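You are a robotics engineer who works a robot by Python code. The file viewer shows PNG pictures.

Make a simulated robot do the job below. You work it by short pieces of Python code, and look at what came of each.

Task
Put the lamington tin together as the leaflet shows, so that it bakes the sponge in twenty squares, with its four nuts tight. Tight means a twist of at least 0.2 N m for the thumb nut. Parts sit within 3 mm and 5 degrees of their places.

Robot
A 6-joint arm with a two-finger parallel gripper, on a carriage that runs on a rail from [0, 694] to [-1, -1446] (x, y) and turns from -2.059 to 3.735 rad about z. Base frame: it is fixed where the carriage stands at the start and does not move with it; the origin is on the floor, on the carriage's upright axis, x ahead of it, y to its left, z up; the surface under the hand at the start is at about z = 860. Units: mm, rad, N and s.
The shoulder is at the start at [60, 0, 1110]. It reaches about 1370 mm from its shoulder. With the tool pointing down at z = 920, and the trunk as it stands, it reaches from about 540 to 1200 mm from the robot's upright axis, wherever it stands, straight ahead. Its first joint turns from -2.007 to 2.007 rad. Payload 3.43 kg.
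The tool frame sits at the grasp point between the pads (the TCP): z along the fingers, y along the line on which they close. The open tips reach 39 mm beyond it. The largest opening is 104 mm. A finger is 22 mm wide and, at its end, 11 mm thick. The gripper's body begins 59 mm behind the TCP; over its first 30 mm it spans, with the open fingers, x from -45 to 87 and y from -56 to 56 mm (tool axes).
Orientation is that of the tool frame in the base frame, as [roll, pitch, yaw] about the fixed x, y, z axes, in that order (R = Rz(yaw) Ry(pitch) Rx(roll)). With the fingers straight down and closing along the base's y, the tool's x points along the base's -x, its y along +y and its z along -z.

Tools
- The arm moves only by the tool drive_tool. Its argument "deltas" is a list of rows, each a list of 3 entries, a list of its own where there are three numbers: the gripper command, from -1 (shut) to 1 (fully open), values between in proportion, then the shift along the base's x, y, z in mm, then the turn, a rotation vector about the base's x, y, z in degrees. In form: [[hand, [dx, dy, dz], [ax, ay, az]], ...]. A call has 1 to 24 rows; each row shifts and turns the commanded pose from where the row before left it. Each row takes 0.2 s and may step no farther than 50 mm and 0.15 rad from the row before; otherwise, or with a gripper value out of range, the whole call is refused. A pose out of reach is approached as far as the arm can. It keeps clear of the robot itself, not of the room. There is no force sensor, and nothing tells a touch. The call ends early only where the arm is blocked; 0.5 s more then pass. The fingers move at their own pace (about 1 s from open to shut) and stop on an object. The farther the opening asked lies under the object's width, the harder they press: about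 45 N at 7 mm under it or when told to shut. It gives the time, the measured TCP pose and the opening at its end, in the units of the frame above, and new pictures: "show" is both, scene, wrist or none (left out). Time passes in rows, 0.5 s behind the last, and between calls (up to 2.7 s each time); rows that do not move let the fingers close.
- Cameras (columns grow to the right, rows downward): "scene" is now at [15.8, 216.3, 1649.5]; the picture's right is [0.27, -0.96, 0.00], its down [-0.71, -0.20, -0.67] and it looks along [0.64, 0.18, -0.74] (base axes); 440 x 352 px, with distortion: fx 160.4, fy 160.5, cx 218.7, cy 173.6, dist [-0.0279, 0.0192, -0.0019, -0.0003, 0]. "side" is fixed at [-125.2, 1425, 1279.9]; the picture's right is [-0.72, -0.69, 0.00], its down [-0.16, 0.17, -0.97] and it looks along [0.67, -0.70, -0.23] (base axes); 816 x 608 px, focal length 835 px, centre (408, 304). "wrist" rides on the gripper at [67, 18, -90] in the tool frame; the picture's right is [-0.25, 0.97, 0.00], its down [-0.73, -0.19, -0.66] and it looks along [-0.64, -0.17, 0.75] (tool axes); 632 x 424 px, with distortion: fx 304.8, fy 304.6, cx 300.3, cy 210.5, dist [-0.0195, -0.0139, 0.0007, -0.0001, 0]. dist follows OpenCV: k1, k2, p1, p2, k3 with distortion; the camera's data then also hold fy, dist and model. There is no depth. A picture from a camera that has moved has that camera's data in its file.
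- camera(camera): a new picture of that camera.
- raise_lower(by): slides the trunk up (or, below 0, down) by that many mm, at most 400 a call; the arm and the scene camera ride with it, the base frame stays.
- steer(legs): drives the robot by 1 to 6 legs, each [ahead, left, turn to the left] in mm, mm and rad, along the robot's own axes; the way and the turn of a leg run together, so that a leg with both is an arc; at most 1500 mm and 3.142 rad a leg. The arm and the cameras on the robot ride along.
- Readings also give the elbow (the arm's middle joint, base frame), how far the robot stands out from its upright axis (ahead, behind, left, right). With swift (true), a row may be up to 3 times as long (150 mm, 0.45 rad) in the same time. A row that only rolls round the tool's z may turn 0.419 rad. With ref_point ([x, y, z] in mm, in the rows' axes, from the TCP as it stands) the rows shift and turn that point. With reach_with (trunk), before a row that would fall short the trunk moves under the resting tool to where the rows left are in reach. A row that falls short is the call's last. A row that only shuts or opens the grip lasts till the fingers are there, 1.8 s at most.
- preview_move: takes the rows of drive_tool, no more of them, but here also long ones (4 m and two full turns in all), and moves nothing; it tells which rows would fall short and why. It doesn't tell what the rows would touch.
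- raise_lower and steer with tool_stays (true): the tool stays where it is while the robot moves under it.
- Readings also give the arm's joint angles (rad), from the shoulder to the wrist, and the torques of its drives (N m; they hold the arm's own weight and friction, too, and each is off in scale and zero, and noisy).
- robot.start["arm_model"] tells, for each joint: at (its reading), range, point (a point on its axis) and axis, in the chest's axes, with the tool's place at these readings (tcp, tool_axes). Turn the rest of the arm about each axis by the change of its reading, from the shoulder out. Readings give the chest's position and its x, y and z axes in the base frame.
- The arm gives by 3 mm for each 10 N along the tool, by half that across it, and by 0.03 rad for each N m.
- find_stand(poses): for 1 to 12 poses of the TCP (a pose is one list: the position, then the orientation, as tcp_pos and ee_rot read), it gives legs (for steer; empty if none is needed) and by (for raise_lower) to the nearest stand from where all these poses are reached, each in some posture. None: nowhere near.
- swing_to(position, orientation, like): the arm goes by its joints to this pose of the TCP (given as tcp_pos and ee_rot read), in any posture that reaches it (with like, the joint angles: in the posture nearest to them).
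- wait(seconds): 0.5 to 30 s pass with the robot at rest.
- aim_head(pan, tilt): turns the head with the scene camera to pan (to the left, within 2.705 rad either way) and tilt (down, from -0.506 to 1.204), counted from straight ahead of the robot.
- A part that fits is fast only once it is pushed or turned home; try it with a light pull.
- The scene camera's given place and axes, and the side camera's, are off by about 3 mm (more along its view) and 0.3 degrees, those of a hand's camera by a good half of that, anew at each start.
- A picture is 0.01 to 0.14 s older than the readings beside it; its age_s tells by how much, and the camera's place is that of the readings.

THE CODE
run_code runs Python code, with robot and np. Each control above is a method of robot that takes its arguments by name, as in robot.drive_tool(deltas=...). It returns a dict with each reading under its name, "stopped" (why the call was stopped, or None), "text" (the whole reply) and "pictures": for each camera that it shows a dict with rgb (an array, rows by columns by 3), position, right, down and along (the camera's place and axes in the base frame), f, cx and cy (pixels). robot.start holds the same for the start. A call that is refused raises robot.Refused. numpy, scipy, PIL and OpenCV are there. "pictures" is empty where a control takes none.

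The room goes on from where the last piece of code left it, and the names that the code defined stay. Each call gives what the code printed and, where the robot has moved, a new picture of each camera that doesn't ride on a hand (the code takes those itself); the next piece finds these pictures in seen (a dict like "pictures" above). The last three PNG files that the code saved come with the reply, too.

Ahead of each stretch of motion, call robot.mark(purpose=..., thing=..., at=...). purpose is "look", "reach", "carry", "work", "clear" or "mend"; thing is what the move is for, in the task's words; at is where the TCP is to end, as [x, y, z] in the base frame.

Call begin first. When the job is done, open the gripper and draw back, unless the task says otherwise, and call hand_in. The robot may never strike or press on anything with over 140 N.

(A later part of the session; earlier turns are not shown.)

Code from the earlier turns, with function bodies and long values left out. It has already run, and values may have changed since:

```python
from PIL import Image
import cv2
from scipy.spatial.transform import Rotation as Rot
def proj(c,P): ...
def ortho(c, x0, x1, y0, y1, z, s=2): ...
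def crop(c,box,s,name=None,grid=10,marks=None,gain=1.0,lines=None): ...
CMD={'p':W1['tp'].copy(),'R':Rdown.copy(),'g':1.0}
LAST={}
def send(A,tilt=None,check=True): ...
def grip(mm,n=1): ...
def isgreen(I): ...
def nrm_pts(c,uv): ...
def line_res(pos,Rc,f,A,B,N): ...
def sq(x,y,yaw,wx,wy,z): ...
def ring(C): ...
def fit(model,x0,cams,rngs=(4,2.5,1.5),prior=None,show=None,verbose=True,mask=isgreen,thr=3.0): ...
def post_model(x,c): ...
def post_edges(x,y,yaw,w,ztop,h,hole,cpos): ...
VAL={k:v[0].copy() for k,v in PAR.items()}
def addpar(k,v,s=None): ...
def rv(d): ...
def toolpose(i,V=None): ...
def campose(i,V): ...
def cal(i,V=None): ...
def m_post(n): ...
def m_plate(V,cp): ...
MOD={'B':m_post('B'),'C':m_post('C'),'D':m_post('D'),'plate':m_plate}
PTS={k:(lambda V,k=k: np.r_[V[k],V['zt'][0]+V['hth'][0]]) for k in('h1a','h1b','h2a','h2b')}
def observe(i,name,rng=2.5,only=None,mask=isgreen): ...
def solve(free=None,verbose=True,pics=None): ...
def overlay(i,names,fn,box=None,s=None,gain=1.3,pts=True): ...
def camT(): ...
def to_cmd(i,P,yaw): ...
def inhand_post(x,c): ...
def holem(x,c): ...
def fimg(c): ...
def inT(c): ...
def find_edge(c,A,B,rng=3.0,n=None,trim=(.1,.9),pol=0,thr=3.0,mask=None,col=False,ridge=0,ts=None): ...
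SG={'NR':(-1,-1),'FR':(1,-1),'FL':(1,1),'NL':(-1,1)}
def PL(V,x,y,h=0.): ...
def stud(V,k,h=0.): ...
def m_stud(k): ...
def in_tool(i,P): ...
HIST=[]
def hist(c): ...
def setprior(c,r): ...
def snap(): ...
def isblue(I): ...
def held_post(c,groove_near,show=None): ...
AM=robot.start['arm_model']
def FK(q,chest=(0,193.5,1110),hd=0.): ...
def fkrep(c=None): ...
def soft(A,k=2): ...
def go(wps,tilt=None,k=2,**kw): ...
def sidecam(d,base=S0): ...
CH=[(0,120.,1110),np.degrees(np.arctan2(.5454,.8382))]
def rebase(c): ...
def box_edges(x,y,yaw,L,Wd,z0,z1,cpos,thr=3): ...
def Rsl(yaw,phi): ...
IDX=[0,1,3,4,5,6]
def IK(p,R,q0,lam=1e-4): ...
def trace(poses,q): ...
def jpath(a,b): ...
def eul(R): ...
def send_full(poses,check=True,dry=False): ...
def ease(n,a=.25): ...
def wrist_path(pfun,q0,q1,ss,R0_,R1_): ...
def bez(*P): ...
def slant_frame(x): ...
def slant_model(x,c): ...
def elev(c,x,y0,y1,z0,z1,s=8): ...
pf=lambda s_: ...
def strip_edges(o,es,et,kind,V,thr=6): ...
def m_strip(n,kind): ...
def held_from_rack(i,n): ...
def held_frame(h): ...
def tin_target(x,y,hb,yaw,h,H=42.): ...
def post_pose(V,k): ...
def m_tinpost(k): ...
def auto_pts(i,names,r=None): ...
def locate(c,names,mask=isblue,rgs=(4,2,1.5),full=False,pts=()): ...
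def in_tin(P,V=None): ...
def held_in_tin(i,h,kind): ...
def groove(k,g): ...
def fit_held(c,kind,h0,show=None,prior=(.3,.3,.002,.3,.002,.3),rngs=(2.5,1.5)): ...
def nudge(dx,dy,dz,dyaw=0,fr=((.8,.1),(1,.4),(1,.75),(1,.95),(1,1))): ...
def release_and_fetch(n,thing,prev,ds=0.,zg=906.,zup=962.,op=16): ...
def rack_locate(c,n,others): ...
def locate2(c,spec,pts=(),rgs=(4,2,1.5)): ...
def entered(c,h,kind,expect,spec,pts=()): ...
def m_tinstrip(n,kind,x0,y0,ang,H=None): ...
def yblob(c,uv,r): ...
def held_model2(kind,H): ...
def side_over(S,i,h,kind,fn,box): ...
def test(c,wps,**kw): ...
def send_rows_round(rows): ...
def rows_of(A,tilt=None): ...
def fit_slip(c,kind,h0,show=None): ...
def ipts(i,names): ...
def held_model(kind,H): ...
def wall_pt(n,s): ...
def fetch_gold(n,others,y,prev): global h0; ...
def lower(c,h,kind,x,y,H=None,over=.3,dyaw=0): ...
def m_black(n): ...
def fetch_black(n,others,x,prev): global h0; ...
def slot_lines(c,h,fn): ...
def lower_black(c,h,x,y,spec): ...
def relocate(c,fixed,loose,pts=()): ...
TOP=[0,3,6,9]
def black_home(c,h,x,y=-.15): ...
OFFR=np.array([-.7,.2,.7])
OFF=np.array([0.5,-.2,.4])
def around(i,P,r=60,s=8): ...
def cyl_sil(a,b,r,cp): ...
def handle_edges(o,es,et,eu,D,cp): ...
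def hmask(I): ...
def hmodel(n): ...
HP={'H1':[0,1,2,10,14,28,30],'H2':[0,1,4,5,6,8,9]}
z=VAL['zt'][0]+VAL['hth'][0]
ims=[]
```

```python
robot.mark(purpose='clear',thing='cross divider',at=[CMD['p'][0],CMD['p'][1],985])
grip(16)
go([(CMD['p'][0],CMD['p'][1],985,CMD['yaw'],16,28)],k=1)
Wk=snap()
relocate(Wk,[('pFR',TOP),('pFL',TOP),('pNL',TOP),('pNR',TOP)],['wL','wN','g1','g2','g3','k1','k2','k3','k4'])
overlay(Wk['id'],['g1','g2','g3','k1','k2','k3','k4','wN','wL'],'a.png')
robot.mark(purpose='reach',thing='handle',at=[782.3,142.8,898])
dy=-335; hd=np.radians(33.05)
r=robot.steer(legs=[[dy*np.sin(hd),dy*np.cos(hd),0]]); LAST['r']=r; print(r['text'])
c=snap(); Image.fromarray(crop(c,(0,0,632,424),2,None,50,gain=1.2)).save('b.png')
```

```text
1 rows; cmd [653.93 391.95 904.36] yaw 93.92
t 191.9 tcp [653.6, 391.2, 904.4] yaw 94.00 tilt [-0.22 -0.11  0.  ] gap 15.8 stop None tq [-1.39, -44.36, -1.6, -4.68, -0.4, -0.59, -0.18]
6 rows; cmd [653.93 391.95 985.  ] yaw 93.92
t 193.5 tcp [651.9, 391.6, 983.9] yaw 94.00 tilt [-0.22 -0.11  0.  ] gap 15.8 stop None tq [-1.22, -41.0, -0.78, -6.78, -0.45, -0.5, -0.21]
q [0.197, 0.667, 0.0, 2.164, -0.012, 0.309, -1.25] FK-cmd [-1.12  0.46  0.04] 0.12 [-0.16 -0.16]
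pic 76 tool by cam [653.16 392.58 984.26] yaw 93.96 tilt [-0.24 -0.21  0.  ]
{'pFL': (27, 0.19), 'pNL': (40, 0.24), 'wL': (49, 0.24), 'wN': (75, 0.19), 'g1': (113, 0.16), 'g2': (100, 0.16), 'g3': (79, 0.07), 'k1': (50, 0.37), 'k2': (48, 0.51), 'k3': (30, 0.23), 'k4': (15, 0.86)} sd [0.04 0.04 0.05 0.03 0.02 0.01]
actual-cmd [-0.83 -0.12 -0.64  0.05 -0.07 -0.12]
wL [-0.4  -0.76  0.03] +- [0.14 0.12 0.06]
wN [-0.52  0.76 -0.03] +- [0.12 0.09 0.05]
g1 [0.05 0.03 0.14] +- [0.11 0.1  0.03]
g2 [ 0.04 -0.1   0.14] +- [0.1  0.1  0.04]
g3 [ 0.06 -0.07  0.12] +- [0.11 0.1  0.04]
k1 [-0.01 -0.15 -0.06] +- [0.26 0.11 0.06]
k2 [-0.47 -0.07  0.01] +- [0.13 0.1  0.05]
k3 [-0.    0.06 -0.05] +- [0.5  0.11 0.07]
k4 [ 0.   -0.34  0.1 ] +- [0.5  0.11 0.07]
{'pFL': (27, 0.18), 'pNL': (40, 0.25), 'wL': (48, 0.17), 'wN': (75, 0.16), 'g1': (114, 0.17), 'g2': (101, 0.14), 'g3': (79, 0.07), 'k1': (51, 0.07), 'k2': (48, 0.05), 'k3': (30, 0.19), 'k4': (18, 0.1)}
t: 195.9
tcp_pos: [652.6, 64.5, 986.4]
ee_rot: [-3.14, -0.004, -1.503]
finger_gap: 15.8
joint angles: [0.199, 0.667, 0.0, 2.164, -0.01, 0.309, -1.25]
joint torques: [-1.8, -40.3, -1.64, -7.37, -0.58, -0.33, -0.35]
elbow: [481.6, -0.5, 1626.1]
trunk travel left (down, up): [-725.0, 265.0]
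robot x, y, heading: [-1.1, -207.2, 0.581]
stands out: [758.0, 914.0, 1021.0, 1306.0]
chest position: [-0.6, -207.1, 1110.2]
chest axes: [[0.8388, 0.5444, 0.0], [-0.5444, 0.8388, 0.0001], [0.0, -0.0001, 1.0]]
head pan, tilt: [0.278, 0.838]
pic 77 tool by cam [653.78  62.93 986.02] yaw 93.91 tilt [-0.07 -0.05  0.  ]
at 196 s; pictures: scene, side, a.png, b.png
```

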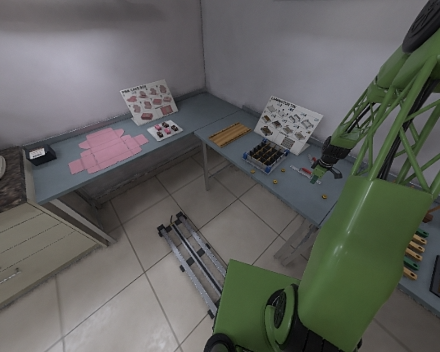

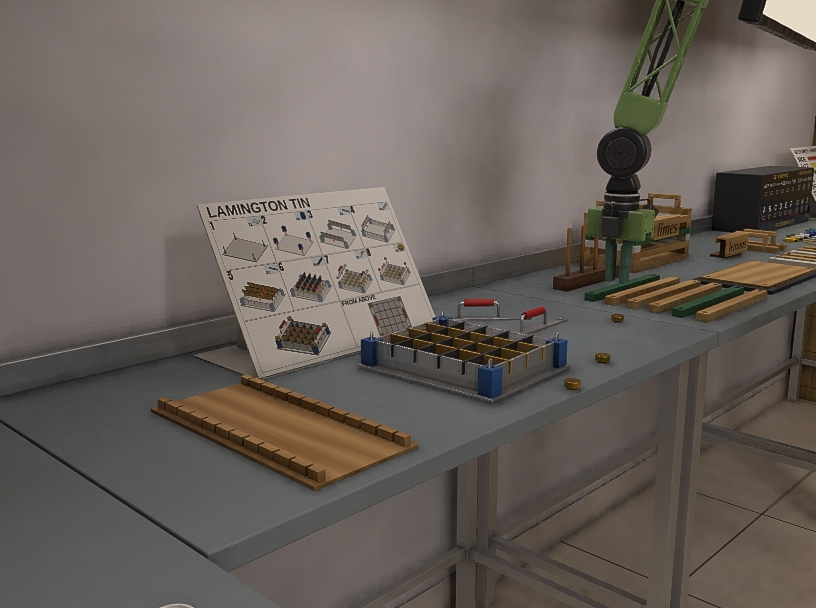

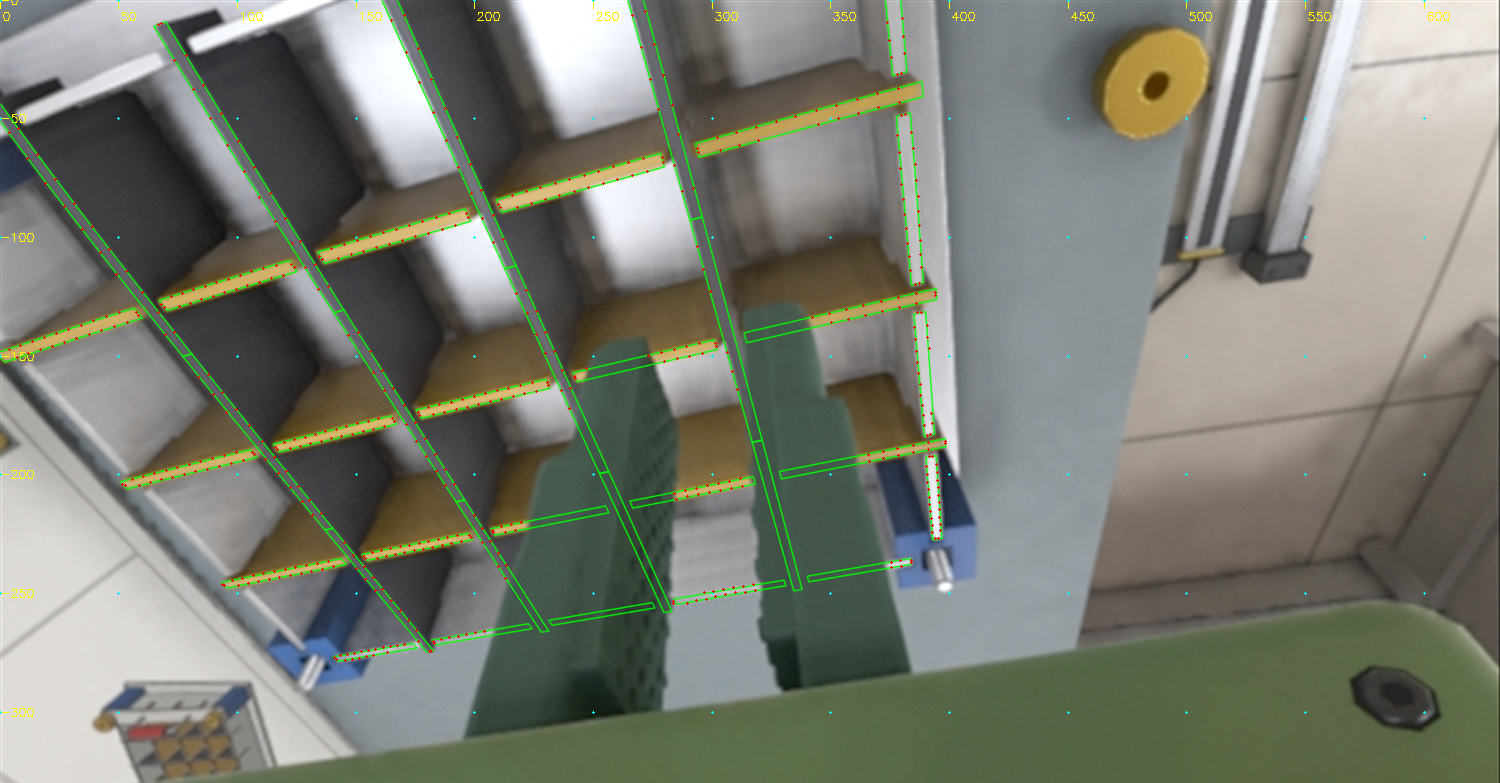

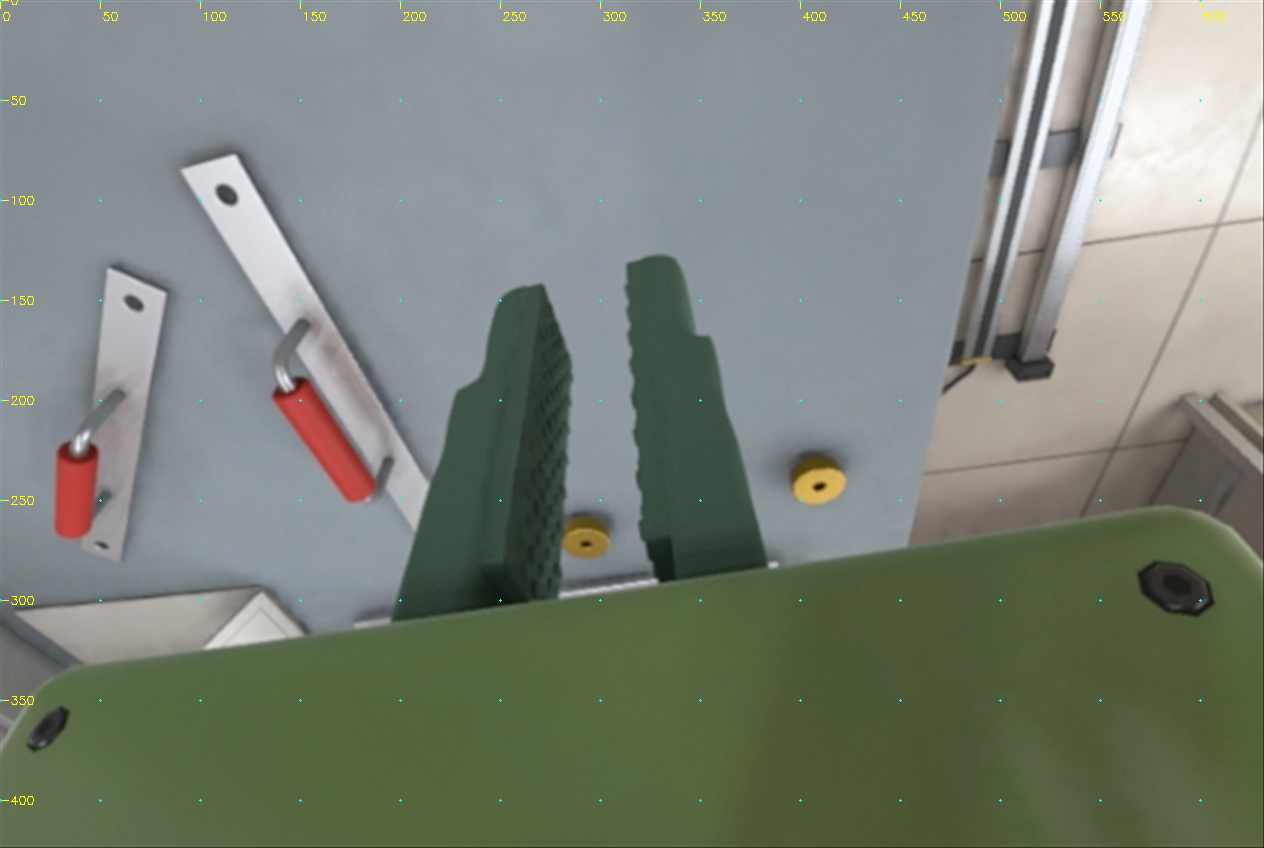

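```python
CH[0]=(-0.6,-207.2,1110); CH[1]=33.03
locate2(c,['H1','H2'],['n2','n3','h1b','h2b'])
rebase(c); fkrep(); print(OFF,OFFR)
for nm,P,yaw in(('n4',[699,-26,885],0),('n4up',[699,-26,980],0),('NL',[599,506,940],0),('FL',[833.6,521.8,990],0)):
    d=np.array(P)-CMD['p']
    print(nm,robot.preview_move(deltas=[[0,list(map(float,d)),[0,0,0]]])['text'][:300])
print([ (h[0],h[1].round(0).tolist(),h[3].round(2).tolist()) for h in HIST[-14:]])
```

```text
{'H1': (78, 0.08), 'H2': (86, 0.16), 'h1b': (2, 0.13), 'n3': (2, 0.06), 'h2b': (2, 0.06), 'n2': (2, 0.23)} sd [0.15 0.15 0.19 0.04 0.03 0.03]
actual-cmd [  -0.39 -328.16    0.38    0.     -0.15   -0.08]
rebased {'p': array([653.54,  63.79, 985.38]), 'R': array([[ 0.07, -1.  ,  0.  ],
       [-1.  , -0.07, -0.  ],
       [ 0.  , -0.  , -1.  ]]), 'g': -0.6923076923076923, 'yaw': np.float64(93.92169080418662), 'tilt': array([-0.15, -0.08])}
q [0.199, 0.667, 0.0, 2.164, -0.01, 0.309, -1.25] FK-cmd [-0.8   0.1  -0.34] -0.13 [-0.13 -0.15]
[ 0.5 -0.2  0.4] [-0.7  0.2  0.7]
n4 every row is in reach
n4up every row is in reach
NL every row is in reach
FL every row is in reach
[(61, [794.0, 401.0, 955.0], [0.69, -1.13, -0.41, -0.13, 0.37, 0.09]), (62, [794.0, 402.0, 921.0], [1.02, -0.22, -0.8, -0.14, 0.17, 0.02]), (63, [793.0, 402.0, 906.0], [0.62, -0.53, 0.75, -0.13, 0.18, -0.01]), (65, [822.0, 772.0, 905.0], [-0.96, -0.25, 0.58, 0.11, 0.05, -0.11]), (66, [747.0, 397.0, 955.0], [0.96, -0.56, 1.13, -0.01, 0.11, 0.11]), (67, [747.0, 397.0, 904.0], [0.78, -0.6, 2.42, -0.06, 0.05, -0.12]), (69, [853.0, 772.0, 905.0], [-0.5, 0.69, 0.44, 0.22, -0.1, -0.09]), (70, [700.0, 395.0, 955.0], [0.25, -1.14, 0.36, -0.23, 0.25, -0.08]), (71, [700.0, 396.0, 904.0], [1.0, -0.61, 1.64, -0.14, 0.01, 0.04]), (73, [884.0, 772.0, 905.0], [-0.29, -0.85, 0.3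, -0.09, -0.19, 0.17]), (74, [653.0, 391.0, 955.0], [-0.32, -1.45, 0.2, -0.26, 0.05, -0.04]), (75, [654.0, 392.0, 904.0], [0.01, -0.84, 1.6, 0.12, -0.12, -0.06]), (76, [654.0, 392.0, 985.0], [-0.83, -0.12, -0.64, 0.05, -0.07, -0.12]), (77, [654.0, 392.0, 985.0], [-0.39, -328.16, 0.38, 0.0, -0.15, -0.08])]
at 196 s; pictures: scene, side
```

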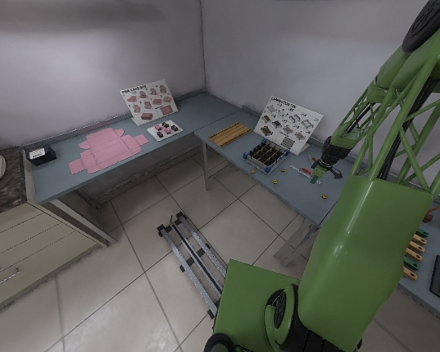

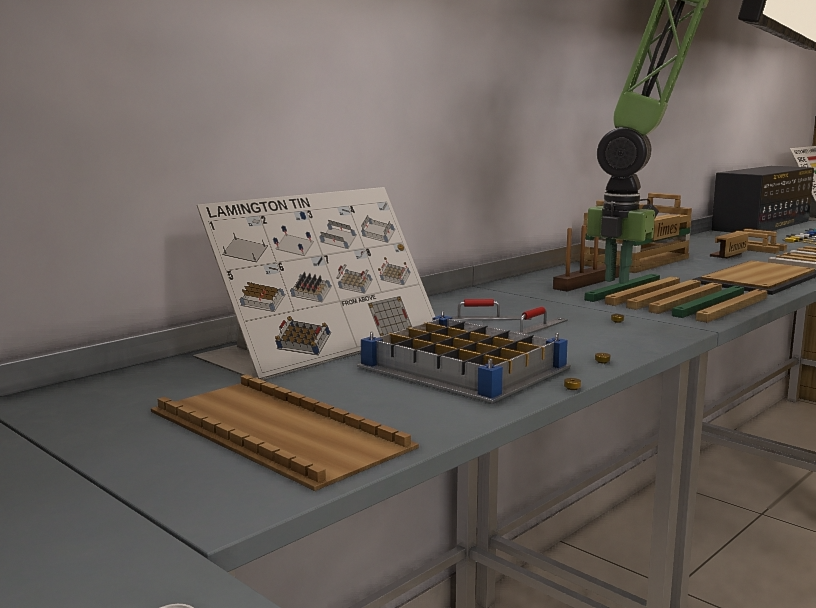

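```python
H=VAL['H1']
robot.mark(purpose='reach',thing='handle',at=[H[0],H[1],898])
go([(H[0],H[1],962,H[2],30),(H[0],H[1],928,H[2],30,18)],tilt=(0,0),rad=22)
Wa=snap(); locate2(Wa,['H1','H2'],['n2','n3','h1a','h2b','h2a'])
overlay(Wa['id'],['H1','H2'],'a.png')
```

```text
9 rows; cmd [782.29 142.83 928.  ] yaw 91.62
t 197.8 tcp [781.0, 143.3, 929.1] yaw 91.42 tilt [ 0.17  0.04 -0.  ] gap 29.2 stop None tq [-0.62, -49.6, -1.24, -10.42, -0.56, -0.49, -0.12]
q [0.166, 0.846, 0.0, 1.826, 0.007, 0.468, -1.192] FK-cmd [-1.87  1.42  0.95] -0.16 [ 0.2  -0.01]
pic 78 tool by cam [781.81 143.45 926.91] yaw 91.51 tilt [0.26 0.01 0.  ]
{'H1': (51, 0.13), 'H2': (82, 0.14), 'h1a': (2, 0.17), 'h2a': (2, 0.07), 'n3': (2, 0.28), 'h2b': (2, 0.09)} sd [0.05 0.1  0.11 0.05 0.03 0.03]
actual-cmd [ 0.01  0.5   0.24 -0.22  0.24 -0.02]
at 198 s; pictures: scene, side, a.png
```

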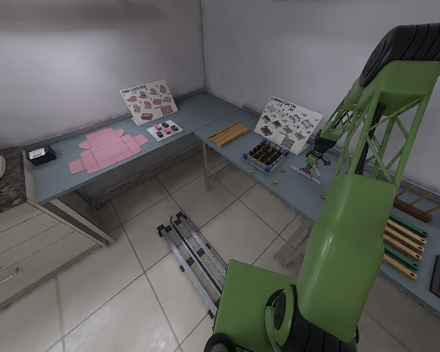

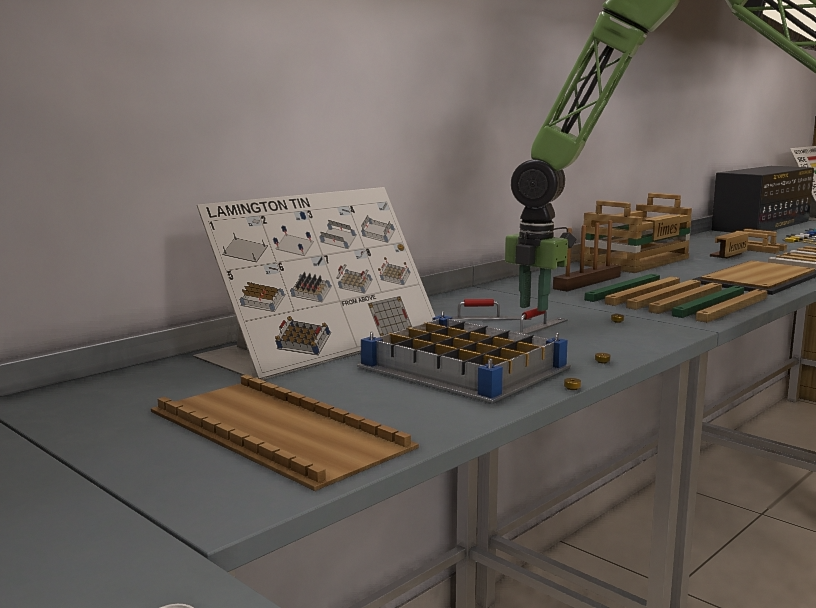

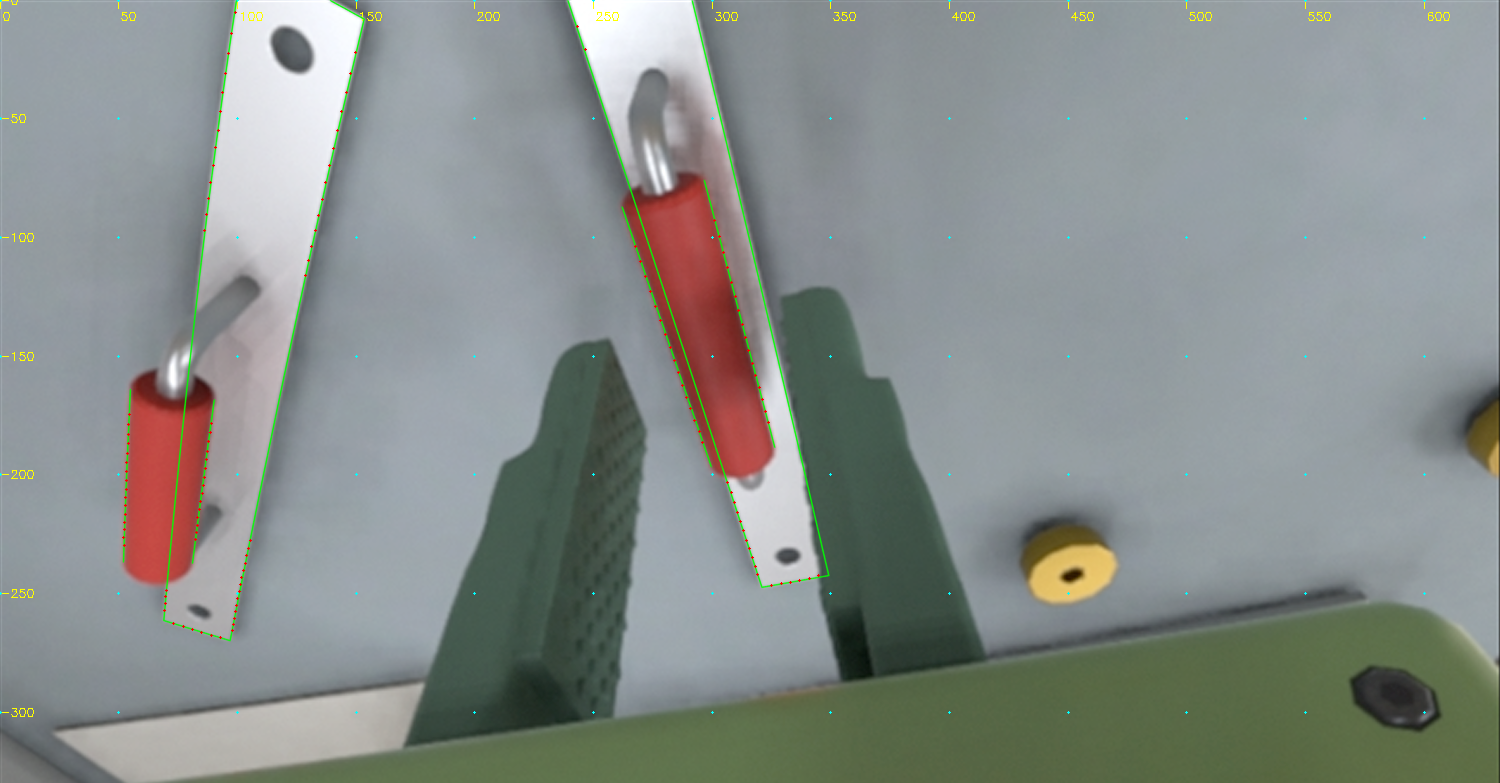

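```python
q=to_cmd(Wa['id'],[H[0]+.2,H[1],899],H[2])
go([(q[0],q[1],q[2],q[3],22,16)],k=1)
Wb=snap(); locate2(Wb,['H1','H2'],['n3','h2b','h2a'])
grip(0)
Wg=snap(); locate2(Wg,['H2'],['n3','h2b','h2a'])
overlay(Wb['id'],['H1','H2'],'a.png'); overlay(Wg['id'],['H1','H2'],'b.png')
```

```text
4 rows; cmd [782.48 142.33 898.76] yaw 91.83
t 199.3 tcp [781.2, 141.5, 899.2] yaw 91.94 tilt [ 0.23 -0.02  0.  ] gap 22.2 stop None tq [-2.24, -50.51, -1.04, -9.66, -0.48, -0.49, -0.07]
q [0.168, 0.883, 0.0, 1.829, 0.007, 0.428, -1.204] FK-cmd [-1.87  0.2  -0.02] 0.19 [ 0.19 -0.02]
pic 79 tool by cam [782.36 142.02 897.71] yaw 91.92 tilt [ 0.17 -0.   -0.  ]
{'H1': (49, 0.21), 'H2': (84, 0.16), 'h2a': (2, 0.18), 'h2b': (2, 0.11)} sd [0.04 0.07 0.1  0.04 0.03 0.03]
actual-cmd [-0.49 -0.65 -0.57  0.08  0.23  0.01]
1 rows; cmd [782.48 142.33 898.76] yaw 91.83
t 200.1 tcp [782.1, 142.6, 899.2] yaw 91.94 tilt [ 0.23 -0.02  0.  ] gap 15.0 stop None tq [-0.65, -49.99, -0.95, -9.9, -0.44, -0.4, -0.54]
pic 80 tool by cam [782.07 142.99 897.88] yaw 92.07 tilt [ 0.19 -0.19  0.  ]
{'H2': (84, 0.13), 'h2a': (2, 0.13), 'h2b': (2, 0.08)} sd [0.11 0.07 0.2  0.05 0.05 0.03]
actual-cmd [ 0.13  0.12 -0.77  0.1   0.2  -0.05]
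at 200 s; pictures: scene, side, a.png, b.png
```

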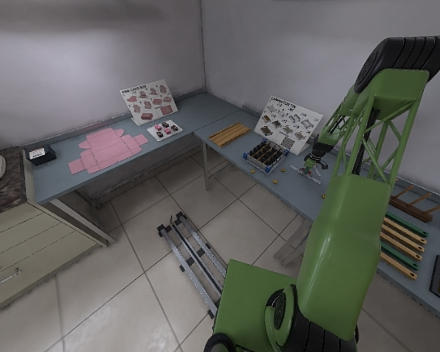

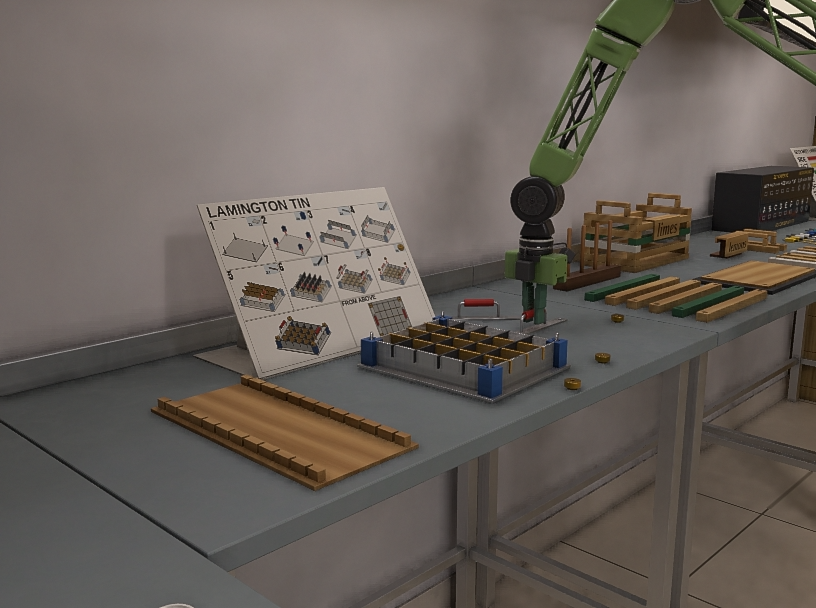

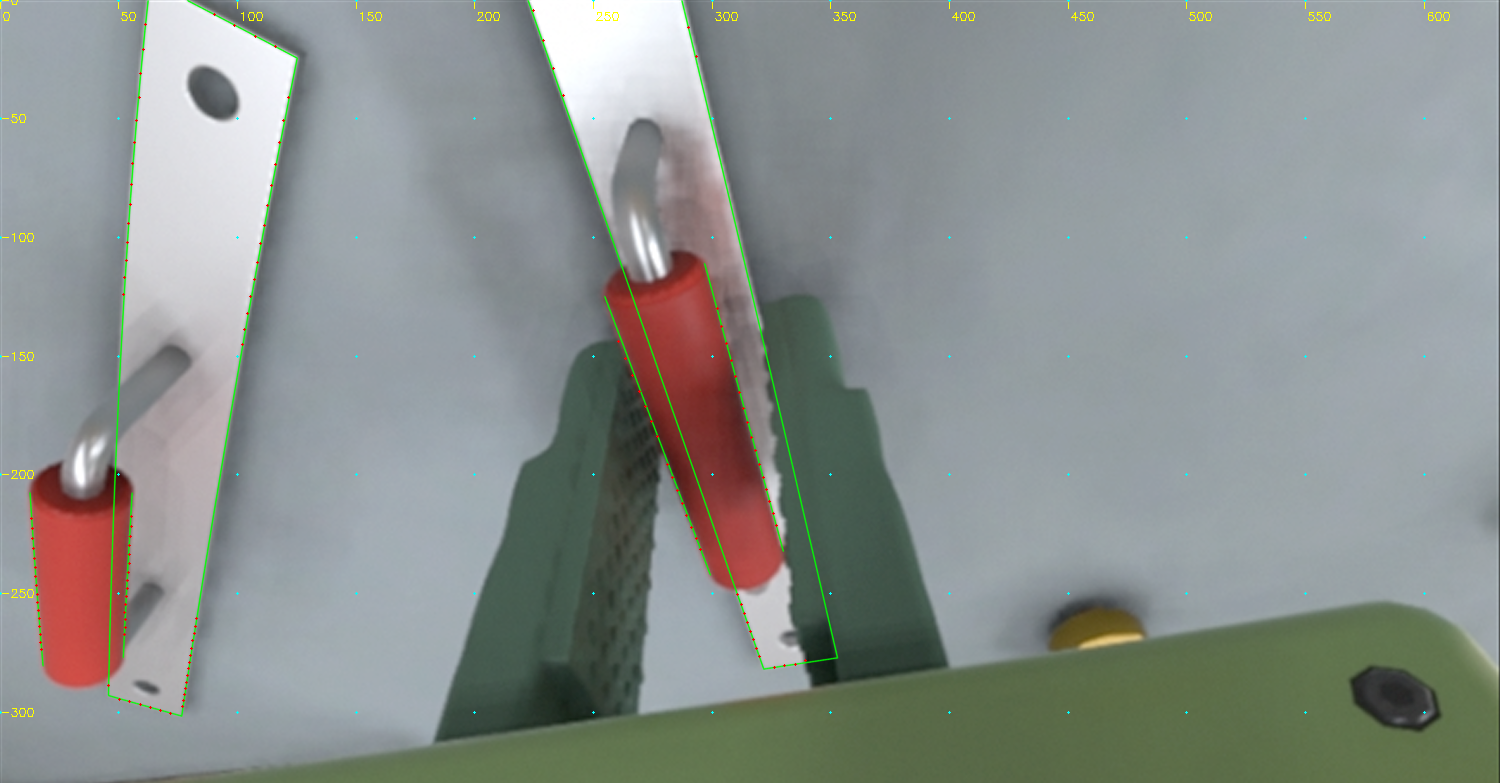

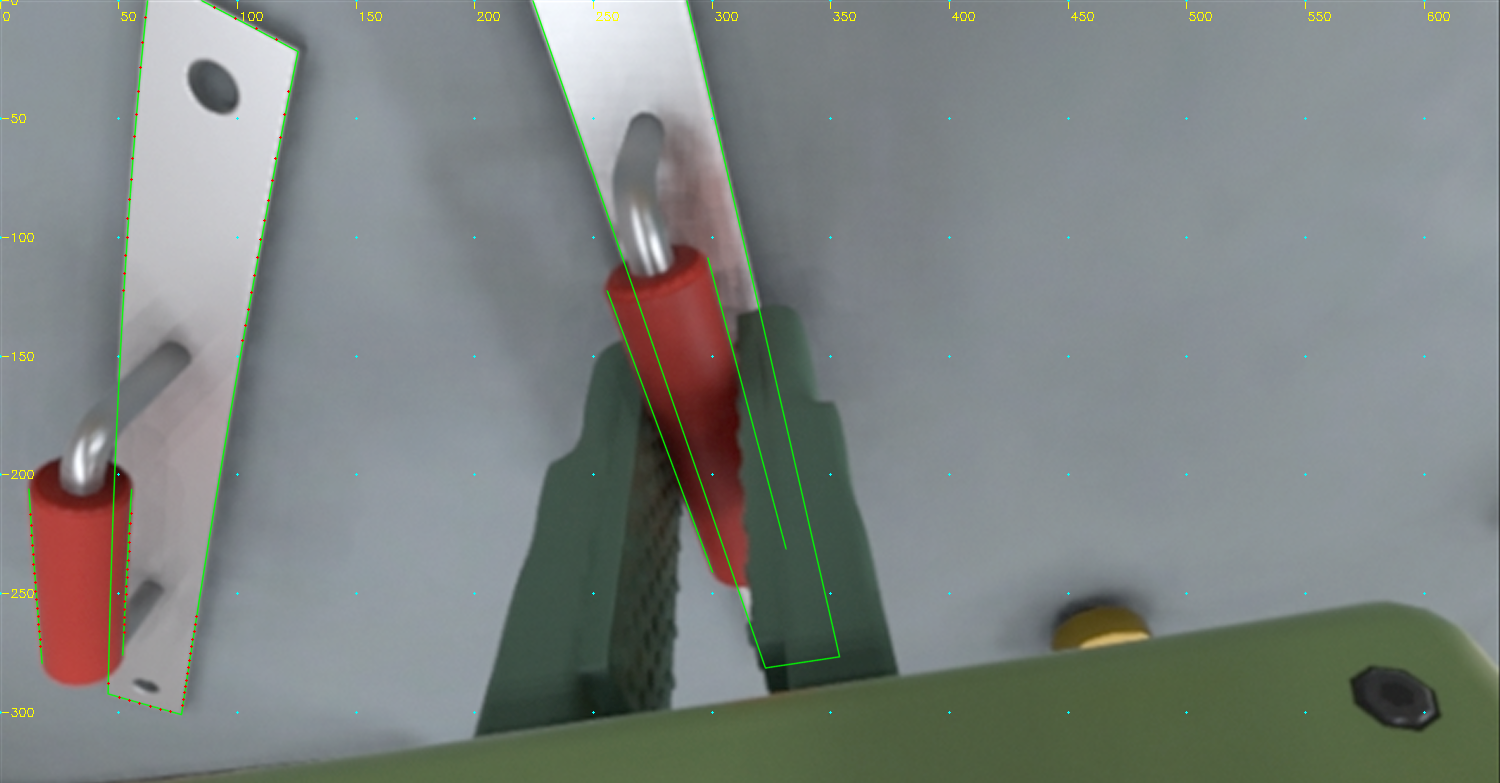

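```python
def h_from_table(i,n):
    p,R=toolpose(i); x=VAL[n]; o=R.T@(np.array([x[0],x[1],VAL['zt'][0]+VAL['hth'][0]])-p)
    es=np.array([np.cos(np.radians(x[2])),np.sin(np.radians(x[2])),0])
    if (R.T@es)[0]>0: es=-es
    a=-(R.T@es); z=-(R.T@[0,0,1.]); Q=np.stack([a,np.cross(z,a),z],1)
    return np.r_[o,Rot.from_matrix(Q).as_euler('xyz',degrees=True)]
def held_handle(h,c):
    o,es,et,eu=held_frame(h); L,W=VAL['hdim']; r,hg,Lg=VAL['hg']; E=[]
    E.append((o-es*55+et*W/2,o-es*14+et*W/2,dict(thr=4,n=24,trim=(0,1),mask=hmask)))
    E.append((o-es*55-et*W/2,o-es*24-et*W/2,dict(thr=4,n=18,trim=(0,1),mask=hmask)))
    g=o+eu*hg
    S=cyl_sil(g-es*Lg/2,g+es*Lg/2,r,c['position'])
    for A,B in S: E.append((A,B,dict(thr=6,col=True,trim=(.02,.9),n=30)))
    for a in np.radians(np.arange(-70,71,20)):
        for sg,up in((-1,-1),(1,1)):
            cc=g+es*sg*Lg/2; f=lambda t: cc+(up*eu*np.cos(t)+et*np.sin(t))*r*.99
            E.append((f(a-.17),f(a+.17),dict(thr=8,col=True,trim=(.3,.7),n=2)))
    return E
def holes_in_tin(i,h):
    p,R=toolpose(i); o,es,et,eu=held_frame(h)
    return np.array([in_tin(p+R@(o+es*s*94-eu*VAL['hth'][0])) for s in(-1,1)])
hA=h_from_table(Wg['id'],'H1'); print('from table',hA)
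hB=fit(held_handle,hA,[inT(Wg)],rngs=(2.5,1.5),prior=(2,2,.3,2,.3,.3),show='a.png')
for k in('h1a','h1b'): PTS.pop(k,None)
sN=[in_tin(stud(VAL,k)) for k in('NR','NL')]; print(sN)
yw=VAL['pl'][2]; hh=hA.copy(); hh[3:]=0
q=tin_target(sN[0][0],0,62,yw+90,hh,VAL['hth'][0]); print(q)
robot.mark(purpose='carry',thing='handle',at=list(q-[0,0,20]))
go([(CMD['p'][0],CMD['p'][1],988,CMD['yaw'],None,25),(q[0],q[1],988,yw+90,None),(q[0],q[1],q[2],yw+90,None,12)],rad=[30,14])
Wh=snap()
relocate(Wh,[('pFL',TOP),('pNL',TOP)],['wL','g1','g2','g3','k1','k2','k3','k4'])
hC=fit(held_handle,hA,[inT(Wh)],rngs=(2.5,1.5),prior=(2,2,.3,2,.3,.3),show='b.png')
print(holes_in_tin(Wh['id'],hA),holes_in_tin(Wh['id'],hA+hC-hB))
overlay(Wh['id'],['g1','g2','g3','k1','k2','k3','k4','wL','pNL','pFL'],'c.png')
```

```text
from table [-0.26  0.35 34.3  -0.06  0.2   0.32]
fit [ 0.09  0.49 34.1  -0.44 -0.12  0.08] n 99 med res 0.15
[array([-117.59,  -94.08,    0.  ]), array([-117.59,   94.08,    0.  ])]
[605.31 411.79 966.16]
16 rows; cmd [605.31 411.79 966.16] yaw 93.80
t 203.6 tcp [603.3, 413.2, 966.8] yaw 93.83 tilt [-0.01  0.09  0.  ] gap 14.7 stop None tq [-0.21, -50.31, -0.92, -12.62, -0.43, -0.3, -0.37]
q [-0.239, 0.81, 0.0, 1.794, 0.002, 0.538, -0.824] FK-cmd [-2.5   1.46  0.07] 0.03 [0.02 0.06]
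pic 81 tool by cam [604.19 412.08 964.93] yaw 93.83 tilt [-0.03  0.13 -0.  ]
{'pFL': (31, 0.19), 'pNL': (3, 0.49), 'wL': (69, 0.18), 'g1': (64, 0.17), 'g2': (84, 0.14), 'g3': (85, 0.14), 'k1': (29, 0.06), 'k2': (42, 0.1), 'k3': (49, 0.09), 'k4': (29, 0.36)} sd [0.05 0.05 0.1  0.03 0.03 0.02]
actual-cmd [-1.11  0.83 -0.75  0.03  0.05  0.11]
wL [-0.54 -0.74  0.07] +- [0.17 0.13 0.06]
g1 [0.13 0.03 0.11] +- [0.13 0.13 0.05]
g2 [ 0.02 -0.1   0.1 ] +- [0.12 0.12 0.05]
g3 [ 0.01 -0.06  0.09] +- [0.13 0.12 0.06]
k1 [ 0.08 -0.25 -0.05] +- [0.25 0.13 0.08]
k2 [-0.08 -0.2  -0.01] +- [0.25 0.12 0.07]
k3 [-0.   -0.   -0.07] +- [0.5  0.11 0.05]
k4 [ 0.   -0.48  0.11] +- [0.5  0.12 0.07]
{'pFL': (31, 0.2), 'pNL': (3, 0.58), 'wL': (68, 0.17), 'g1': (64, 0.17), 'g2': (84, 0.14), 'g3': (85, 0.13), 'k1': (29, 0.06), 'k2': (43, 0.09), 'k3': (49, 0.09), 'k4': (29, 0.26)}
fit [ 0.98  0.1  33.52  0.36  1.07  0.53] n 97 med res 0.46
[[-119.14  -93.06   61.52]
 [-118.18   94.94   61.04]] [[-119.43  -93.99   64.05]
 [-117.01   93.94   59.66]]
at 204 s; pictures: scene, side, a.png, b.png, c.png
```

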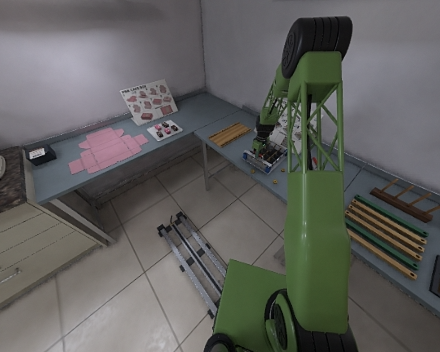

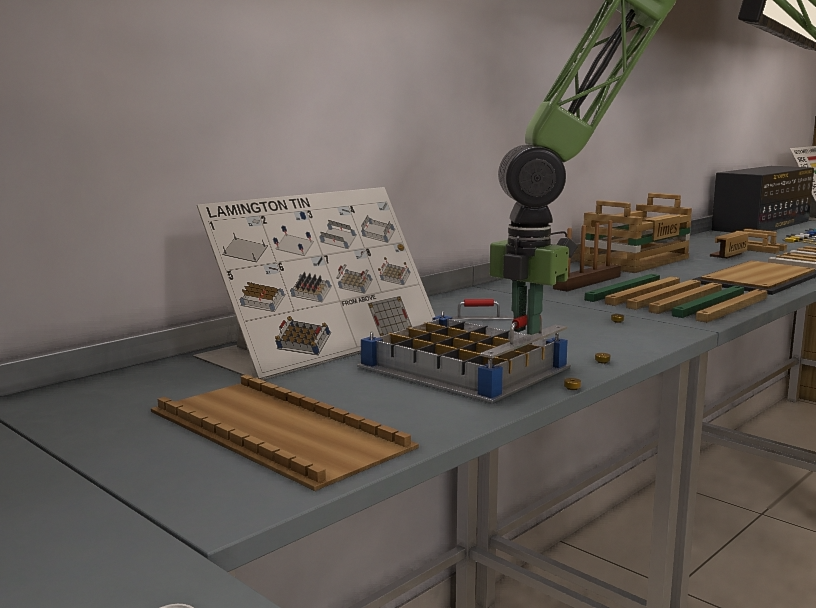

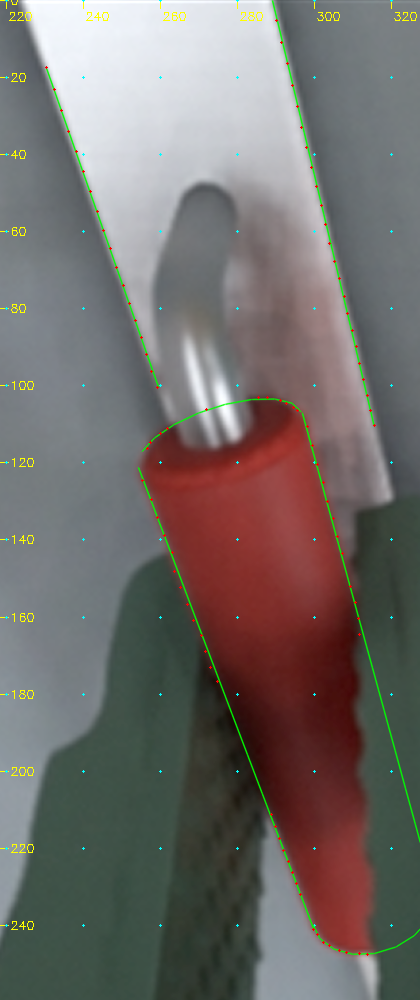

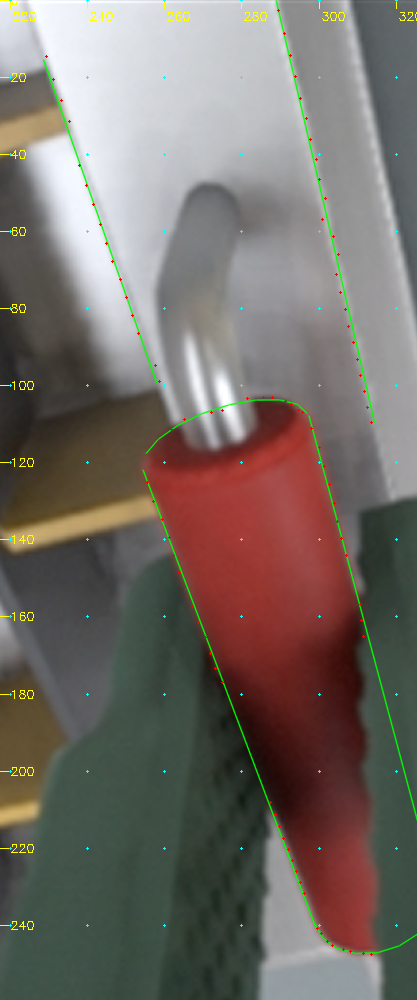

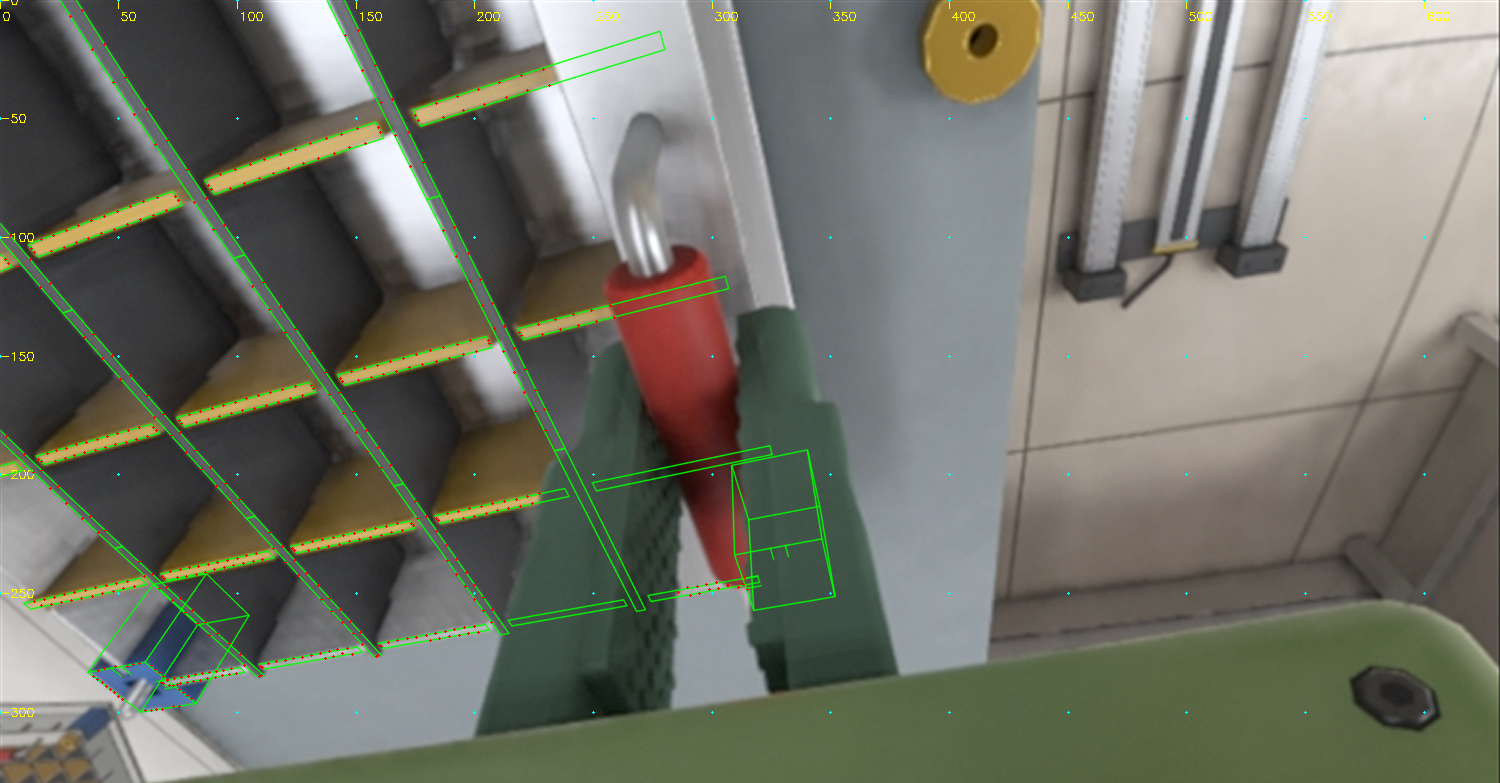

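```python
def shift_patch(c0,c1,box):
    a=c0['rgb'].astype(np.float32); b=c1['rgb'].astype(np.float32)
    f=lambda I: cv2.resize(np.clip((I[...,0]-I[...,1])/(I[...,0]+10),0,.5),None,fx=8,fy=8,interpolation=cv2.INTER_CUBIC)
    x0,y0,x1,y1=box; T=f(a[y0:y1,x0:x1]); S=f(b[y0-5:y1+5,x0-5:x1+5])
    m=cv2.matchTemplate(S,T,cv2.TM_CCOEFF_NORMED); k=np.unravel_index(m.argmax(),m.shape); return (np.array(k[::-1])-40)/8,round(float(m.max()),2)
print(shift_patch(Wg,Wh,(262,98,302,130)),shift_patch(Wg,Wh,(290,225,313,255)))
hE=np.array([-.1,.38,34.25,-.1,.1,.05])
e=holes_in_tin(Wh['id'],hE); print(e); m=e.mean(0)
dyaw=np.degrees((e[1,0]-e[0,0])/188); print('dyaw',dyaw, VAL['pdim'])
D=m[2]-42+.4
hs=[m[2]-1.5,57.5,55,52.5,49.5,46,43.2,42-.4]
fr=[(min(1,.7+.3*j),(m[2]-z)/D) for j,z in enumerate(hs)]
nudge(-117.59-m[0],-m[1],-D,0,fr=fr)
Wd=snap(); relocate(Wd,[('pFL',TOP)],['wL','g1','g2','g3','k1','k2','k3','k4'])
print(holes_in_tin(Wd['id'],hE)); print(shift_patch(Wg,Wd,(262,98,302,130)),shift_patch(Wg,Wd,(290,225,313,255)))
overlay(Wd['id'],['g1','g2','g3'],'c.png')
s_=robot.camera(camera='side')['pictures']['side']; Image.fromarray(crop(s_,(440,270,600,410),8,None,20,gain=1.3)).save('a.png')
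```

```text
(array([-0.12,  0.38]), 0.98) (array([ 0.12, -0.12]), 1.0)
[[-118.74  -93.22   61.4 ]
 [-118.65   94.78   61.25]]
dyaw 0.025628277297930956 [25.67 41.94 10.07]
8 rows; cmd [606.46 411.08 946.43] yaw 93.80
t 205.4 tcp [605.0, 412.4, 947.7] yaw 93.83 tilt [ 0.12 -0.03  0.  ] gap 14.7 stop None tq [-1.04, -47.76, -0.03, -11.26, -0.68, -0.53, -0.21]
q [-0.237, 0.833, 0.0, 1.798, 0.003, 0.51, -0.829] FK-cmd [-2.46  1.21  0.15] 0.15 [0.08 0.04]
pic 82 tool by cam [605.53 410.93 946.85] yaw 93.86 tilt [ 0.13  0.02 -0.  ]
{'pFL': (36, 0.29), 'wL': (71, 0.19), 'g1': (59, 0.24), 'g2': (80, 0.13), 'g3': (84, 0.11), 'k1': (22, 0.05), 'k2': (37, 0.11), 'k3': (51, 0.11), 'k4': (30, 0.28)} sd [0.05 0.04 0.08 0.03 0.02 0.02]
actual-cmd [-0.58  0.34  0.54  0.01  0.16  0.08]
wL [-0.42 -0.86  0.12] +- [0.16 0.14 0.06]
g1 [ 0.05 -0.07  0.08] +- [0.14 0.14 0.05]
g2 [ 0.02 -0.12  0.09] +- [0.13 0.12 0.05]
g3 [ 0.02 -0.02  0.07] +- [0.14 0.12 0.05]
k1 [ 0.05 -0.39 -0.07] +- [0.25 0.14 0.09]
k2 [-0.04 -0.32  0.01] +- [0.25 0.13 0.08]
k3 [ 0.   -0.04 -0.09] +- [0.5  0.13 0.05]
k4 [ 0.   -0.42  0.11] +- [0.5  0.14 0.07]
{'pFL': (36, 0.2), 'wL': (73, 0.17), 'g1': (59, 0.22), 'g2': (80, 0.12), 'g3': (84, 0.11), 'k1': (22, 0.05), 'k2': (37, 0.09), 'k3': (51, 0.09), 'k4': (30, 0.26)}
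[[-117.32  -94.52   42.87]
 [-117.13   93.48   43.04]]
(array([-0.12,  0.5 ]), 0.98) (array([ 0.  , -0.12]), 1.0)
at 205 s; pictures: scene, side, c.png, a.png
```

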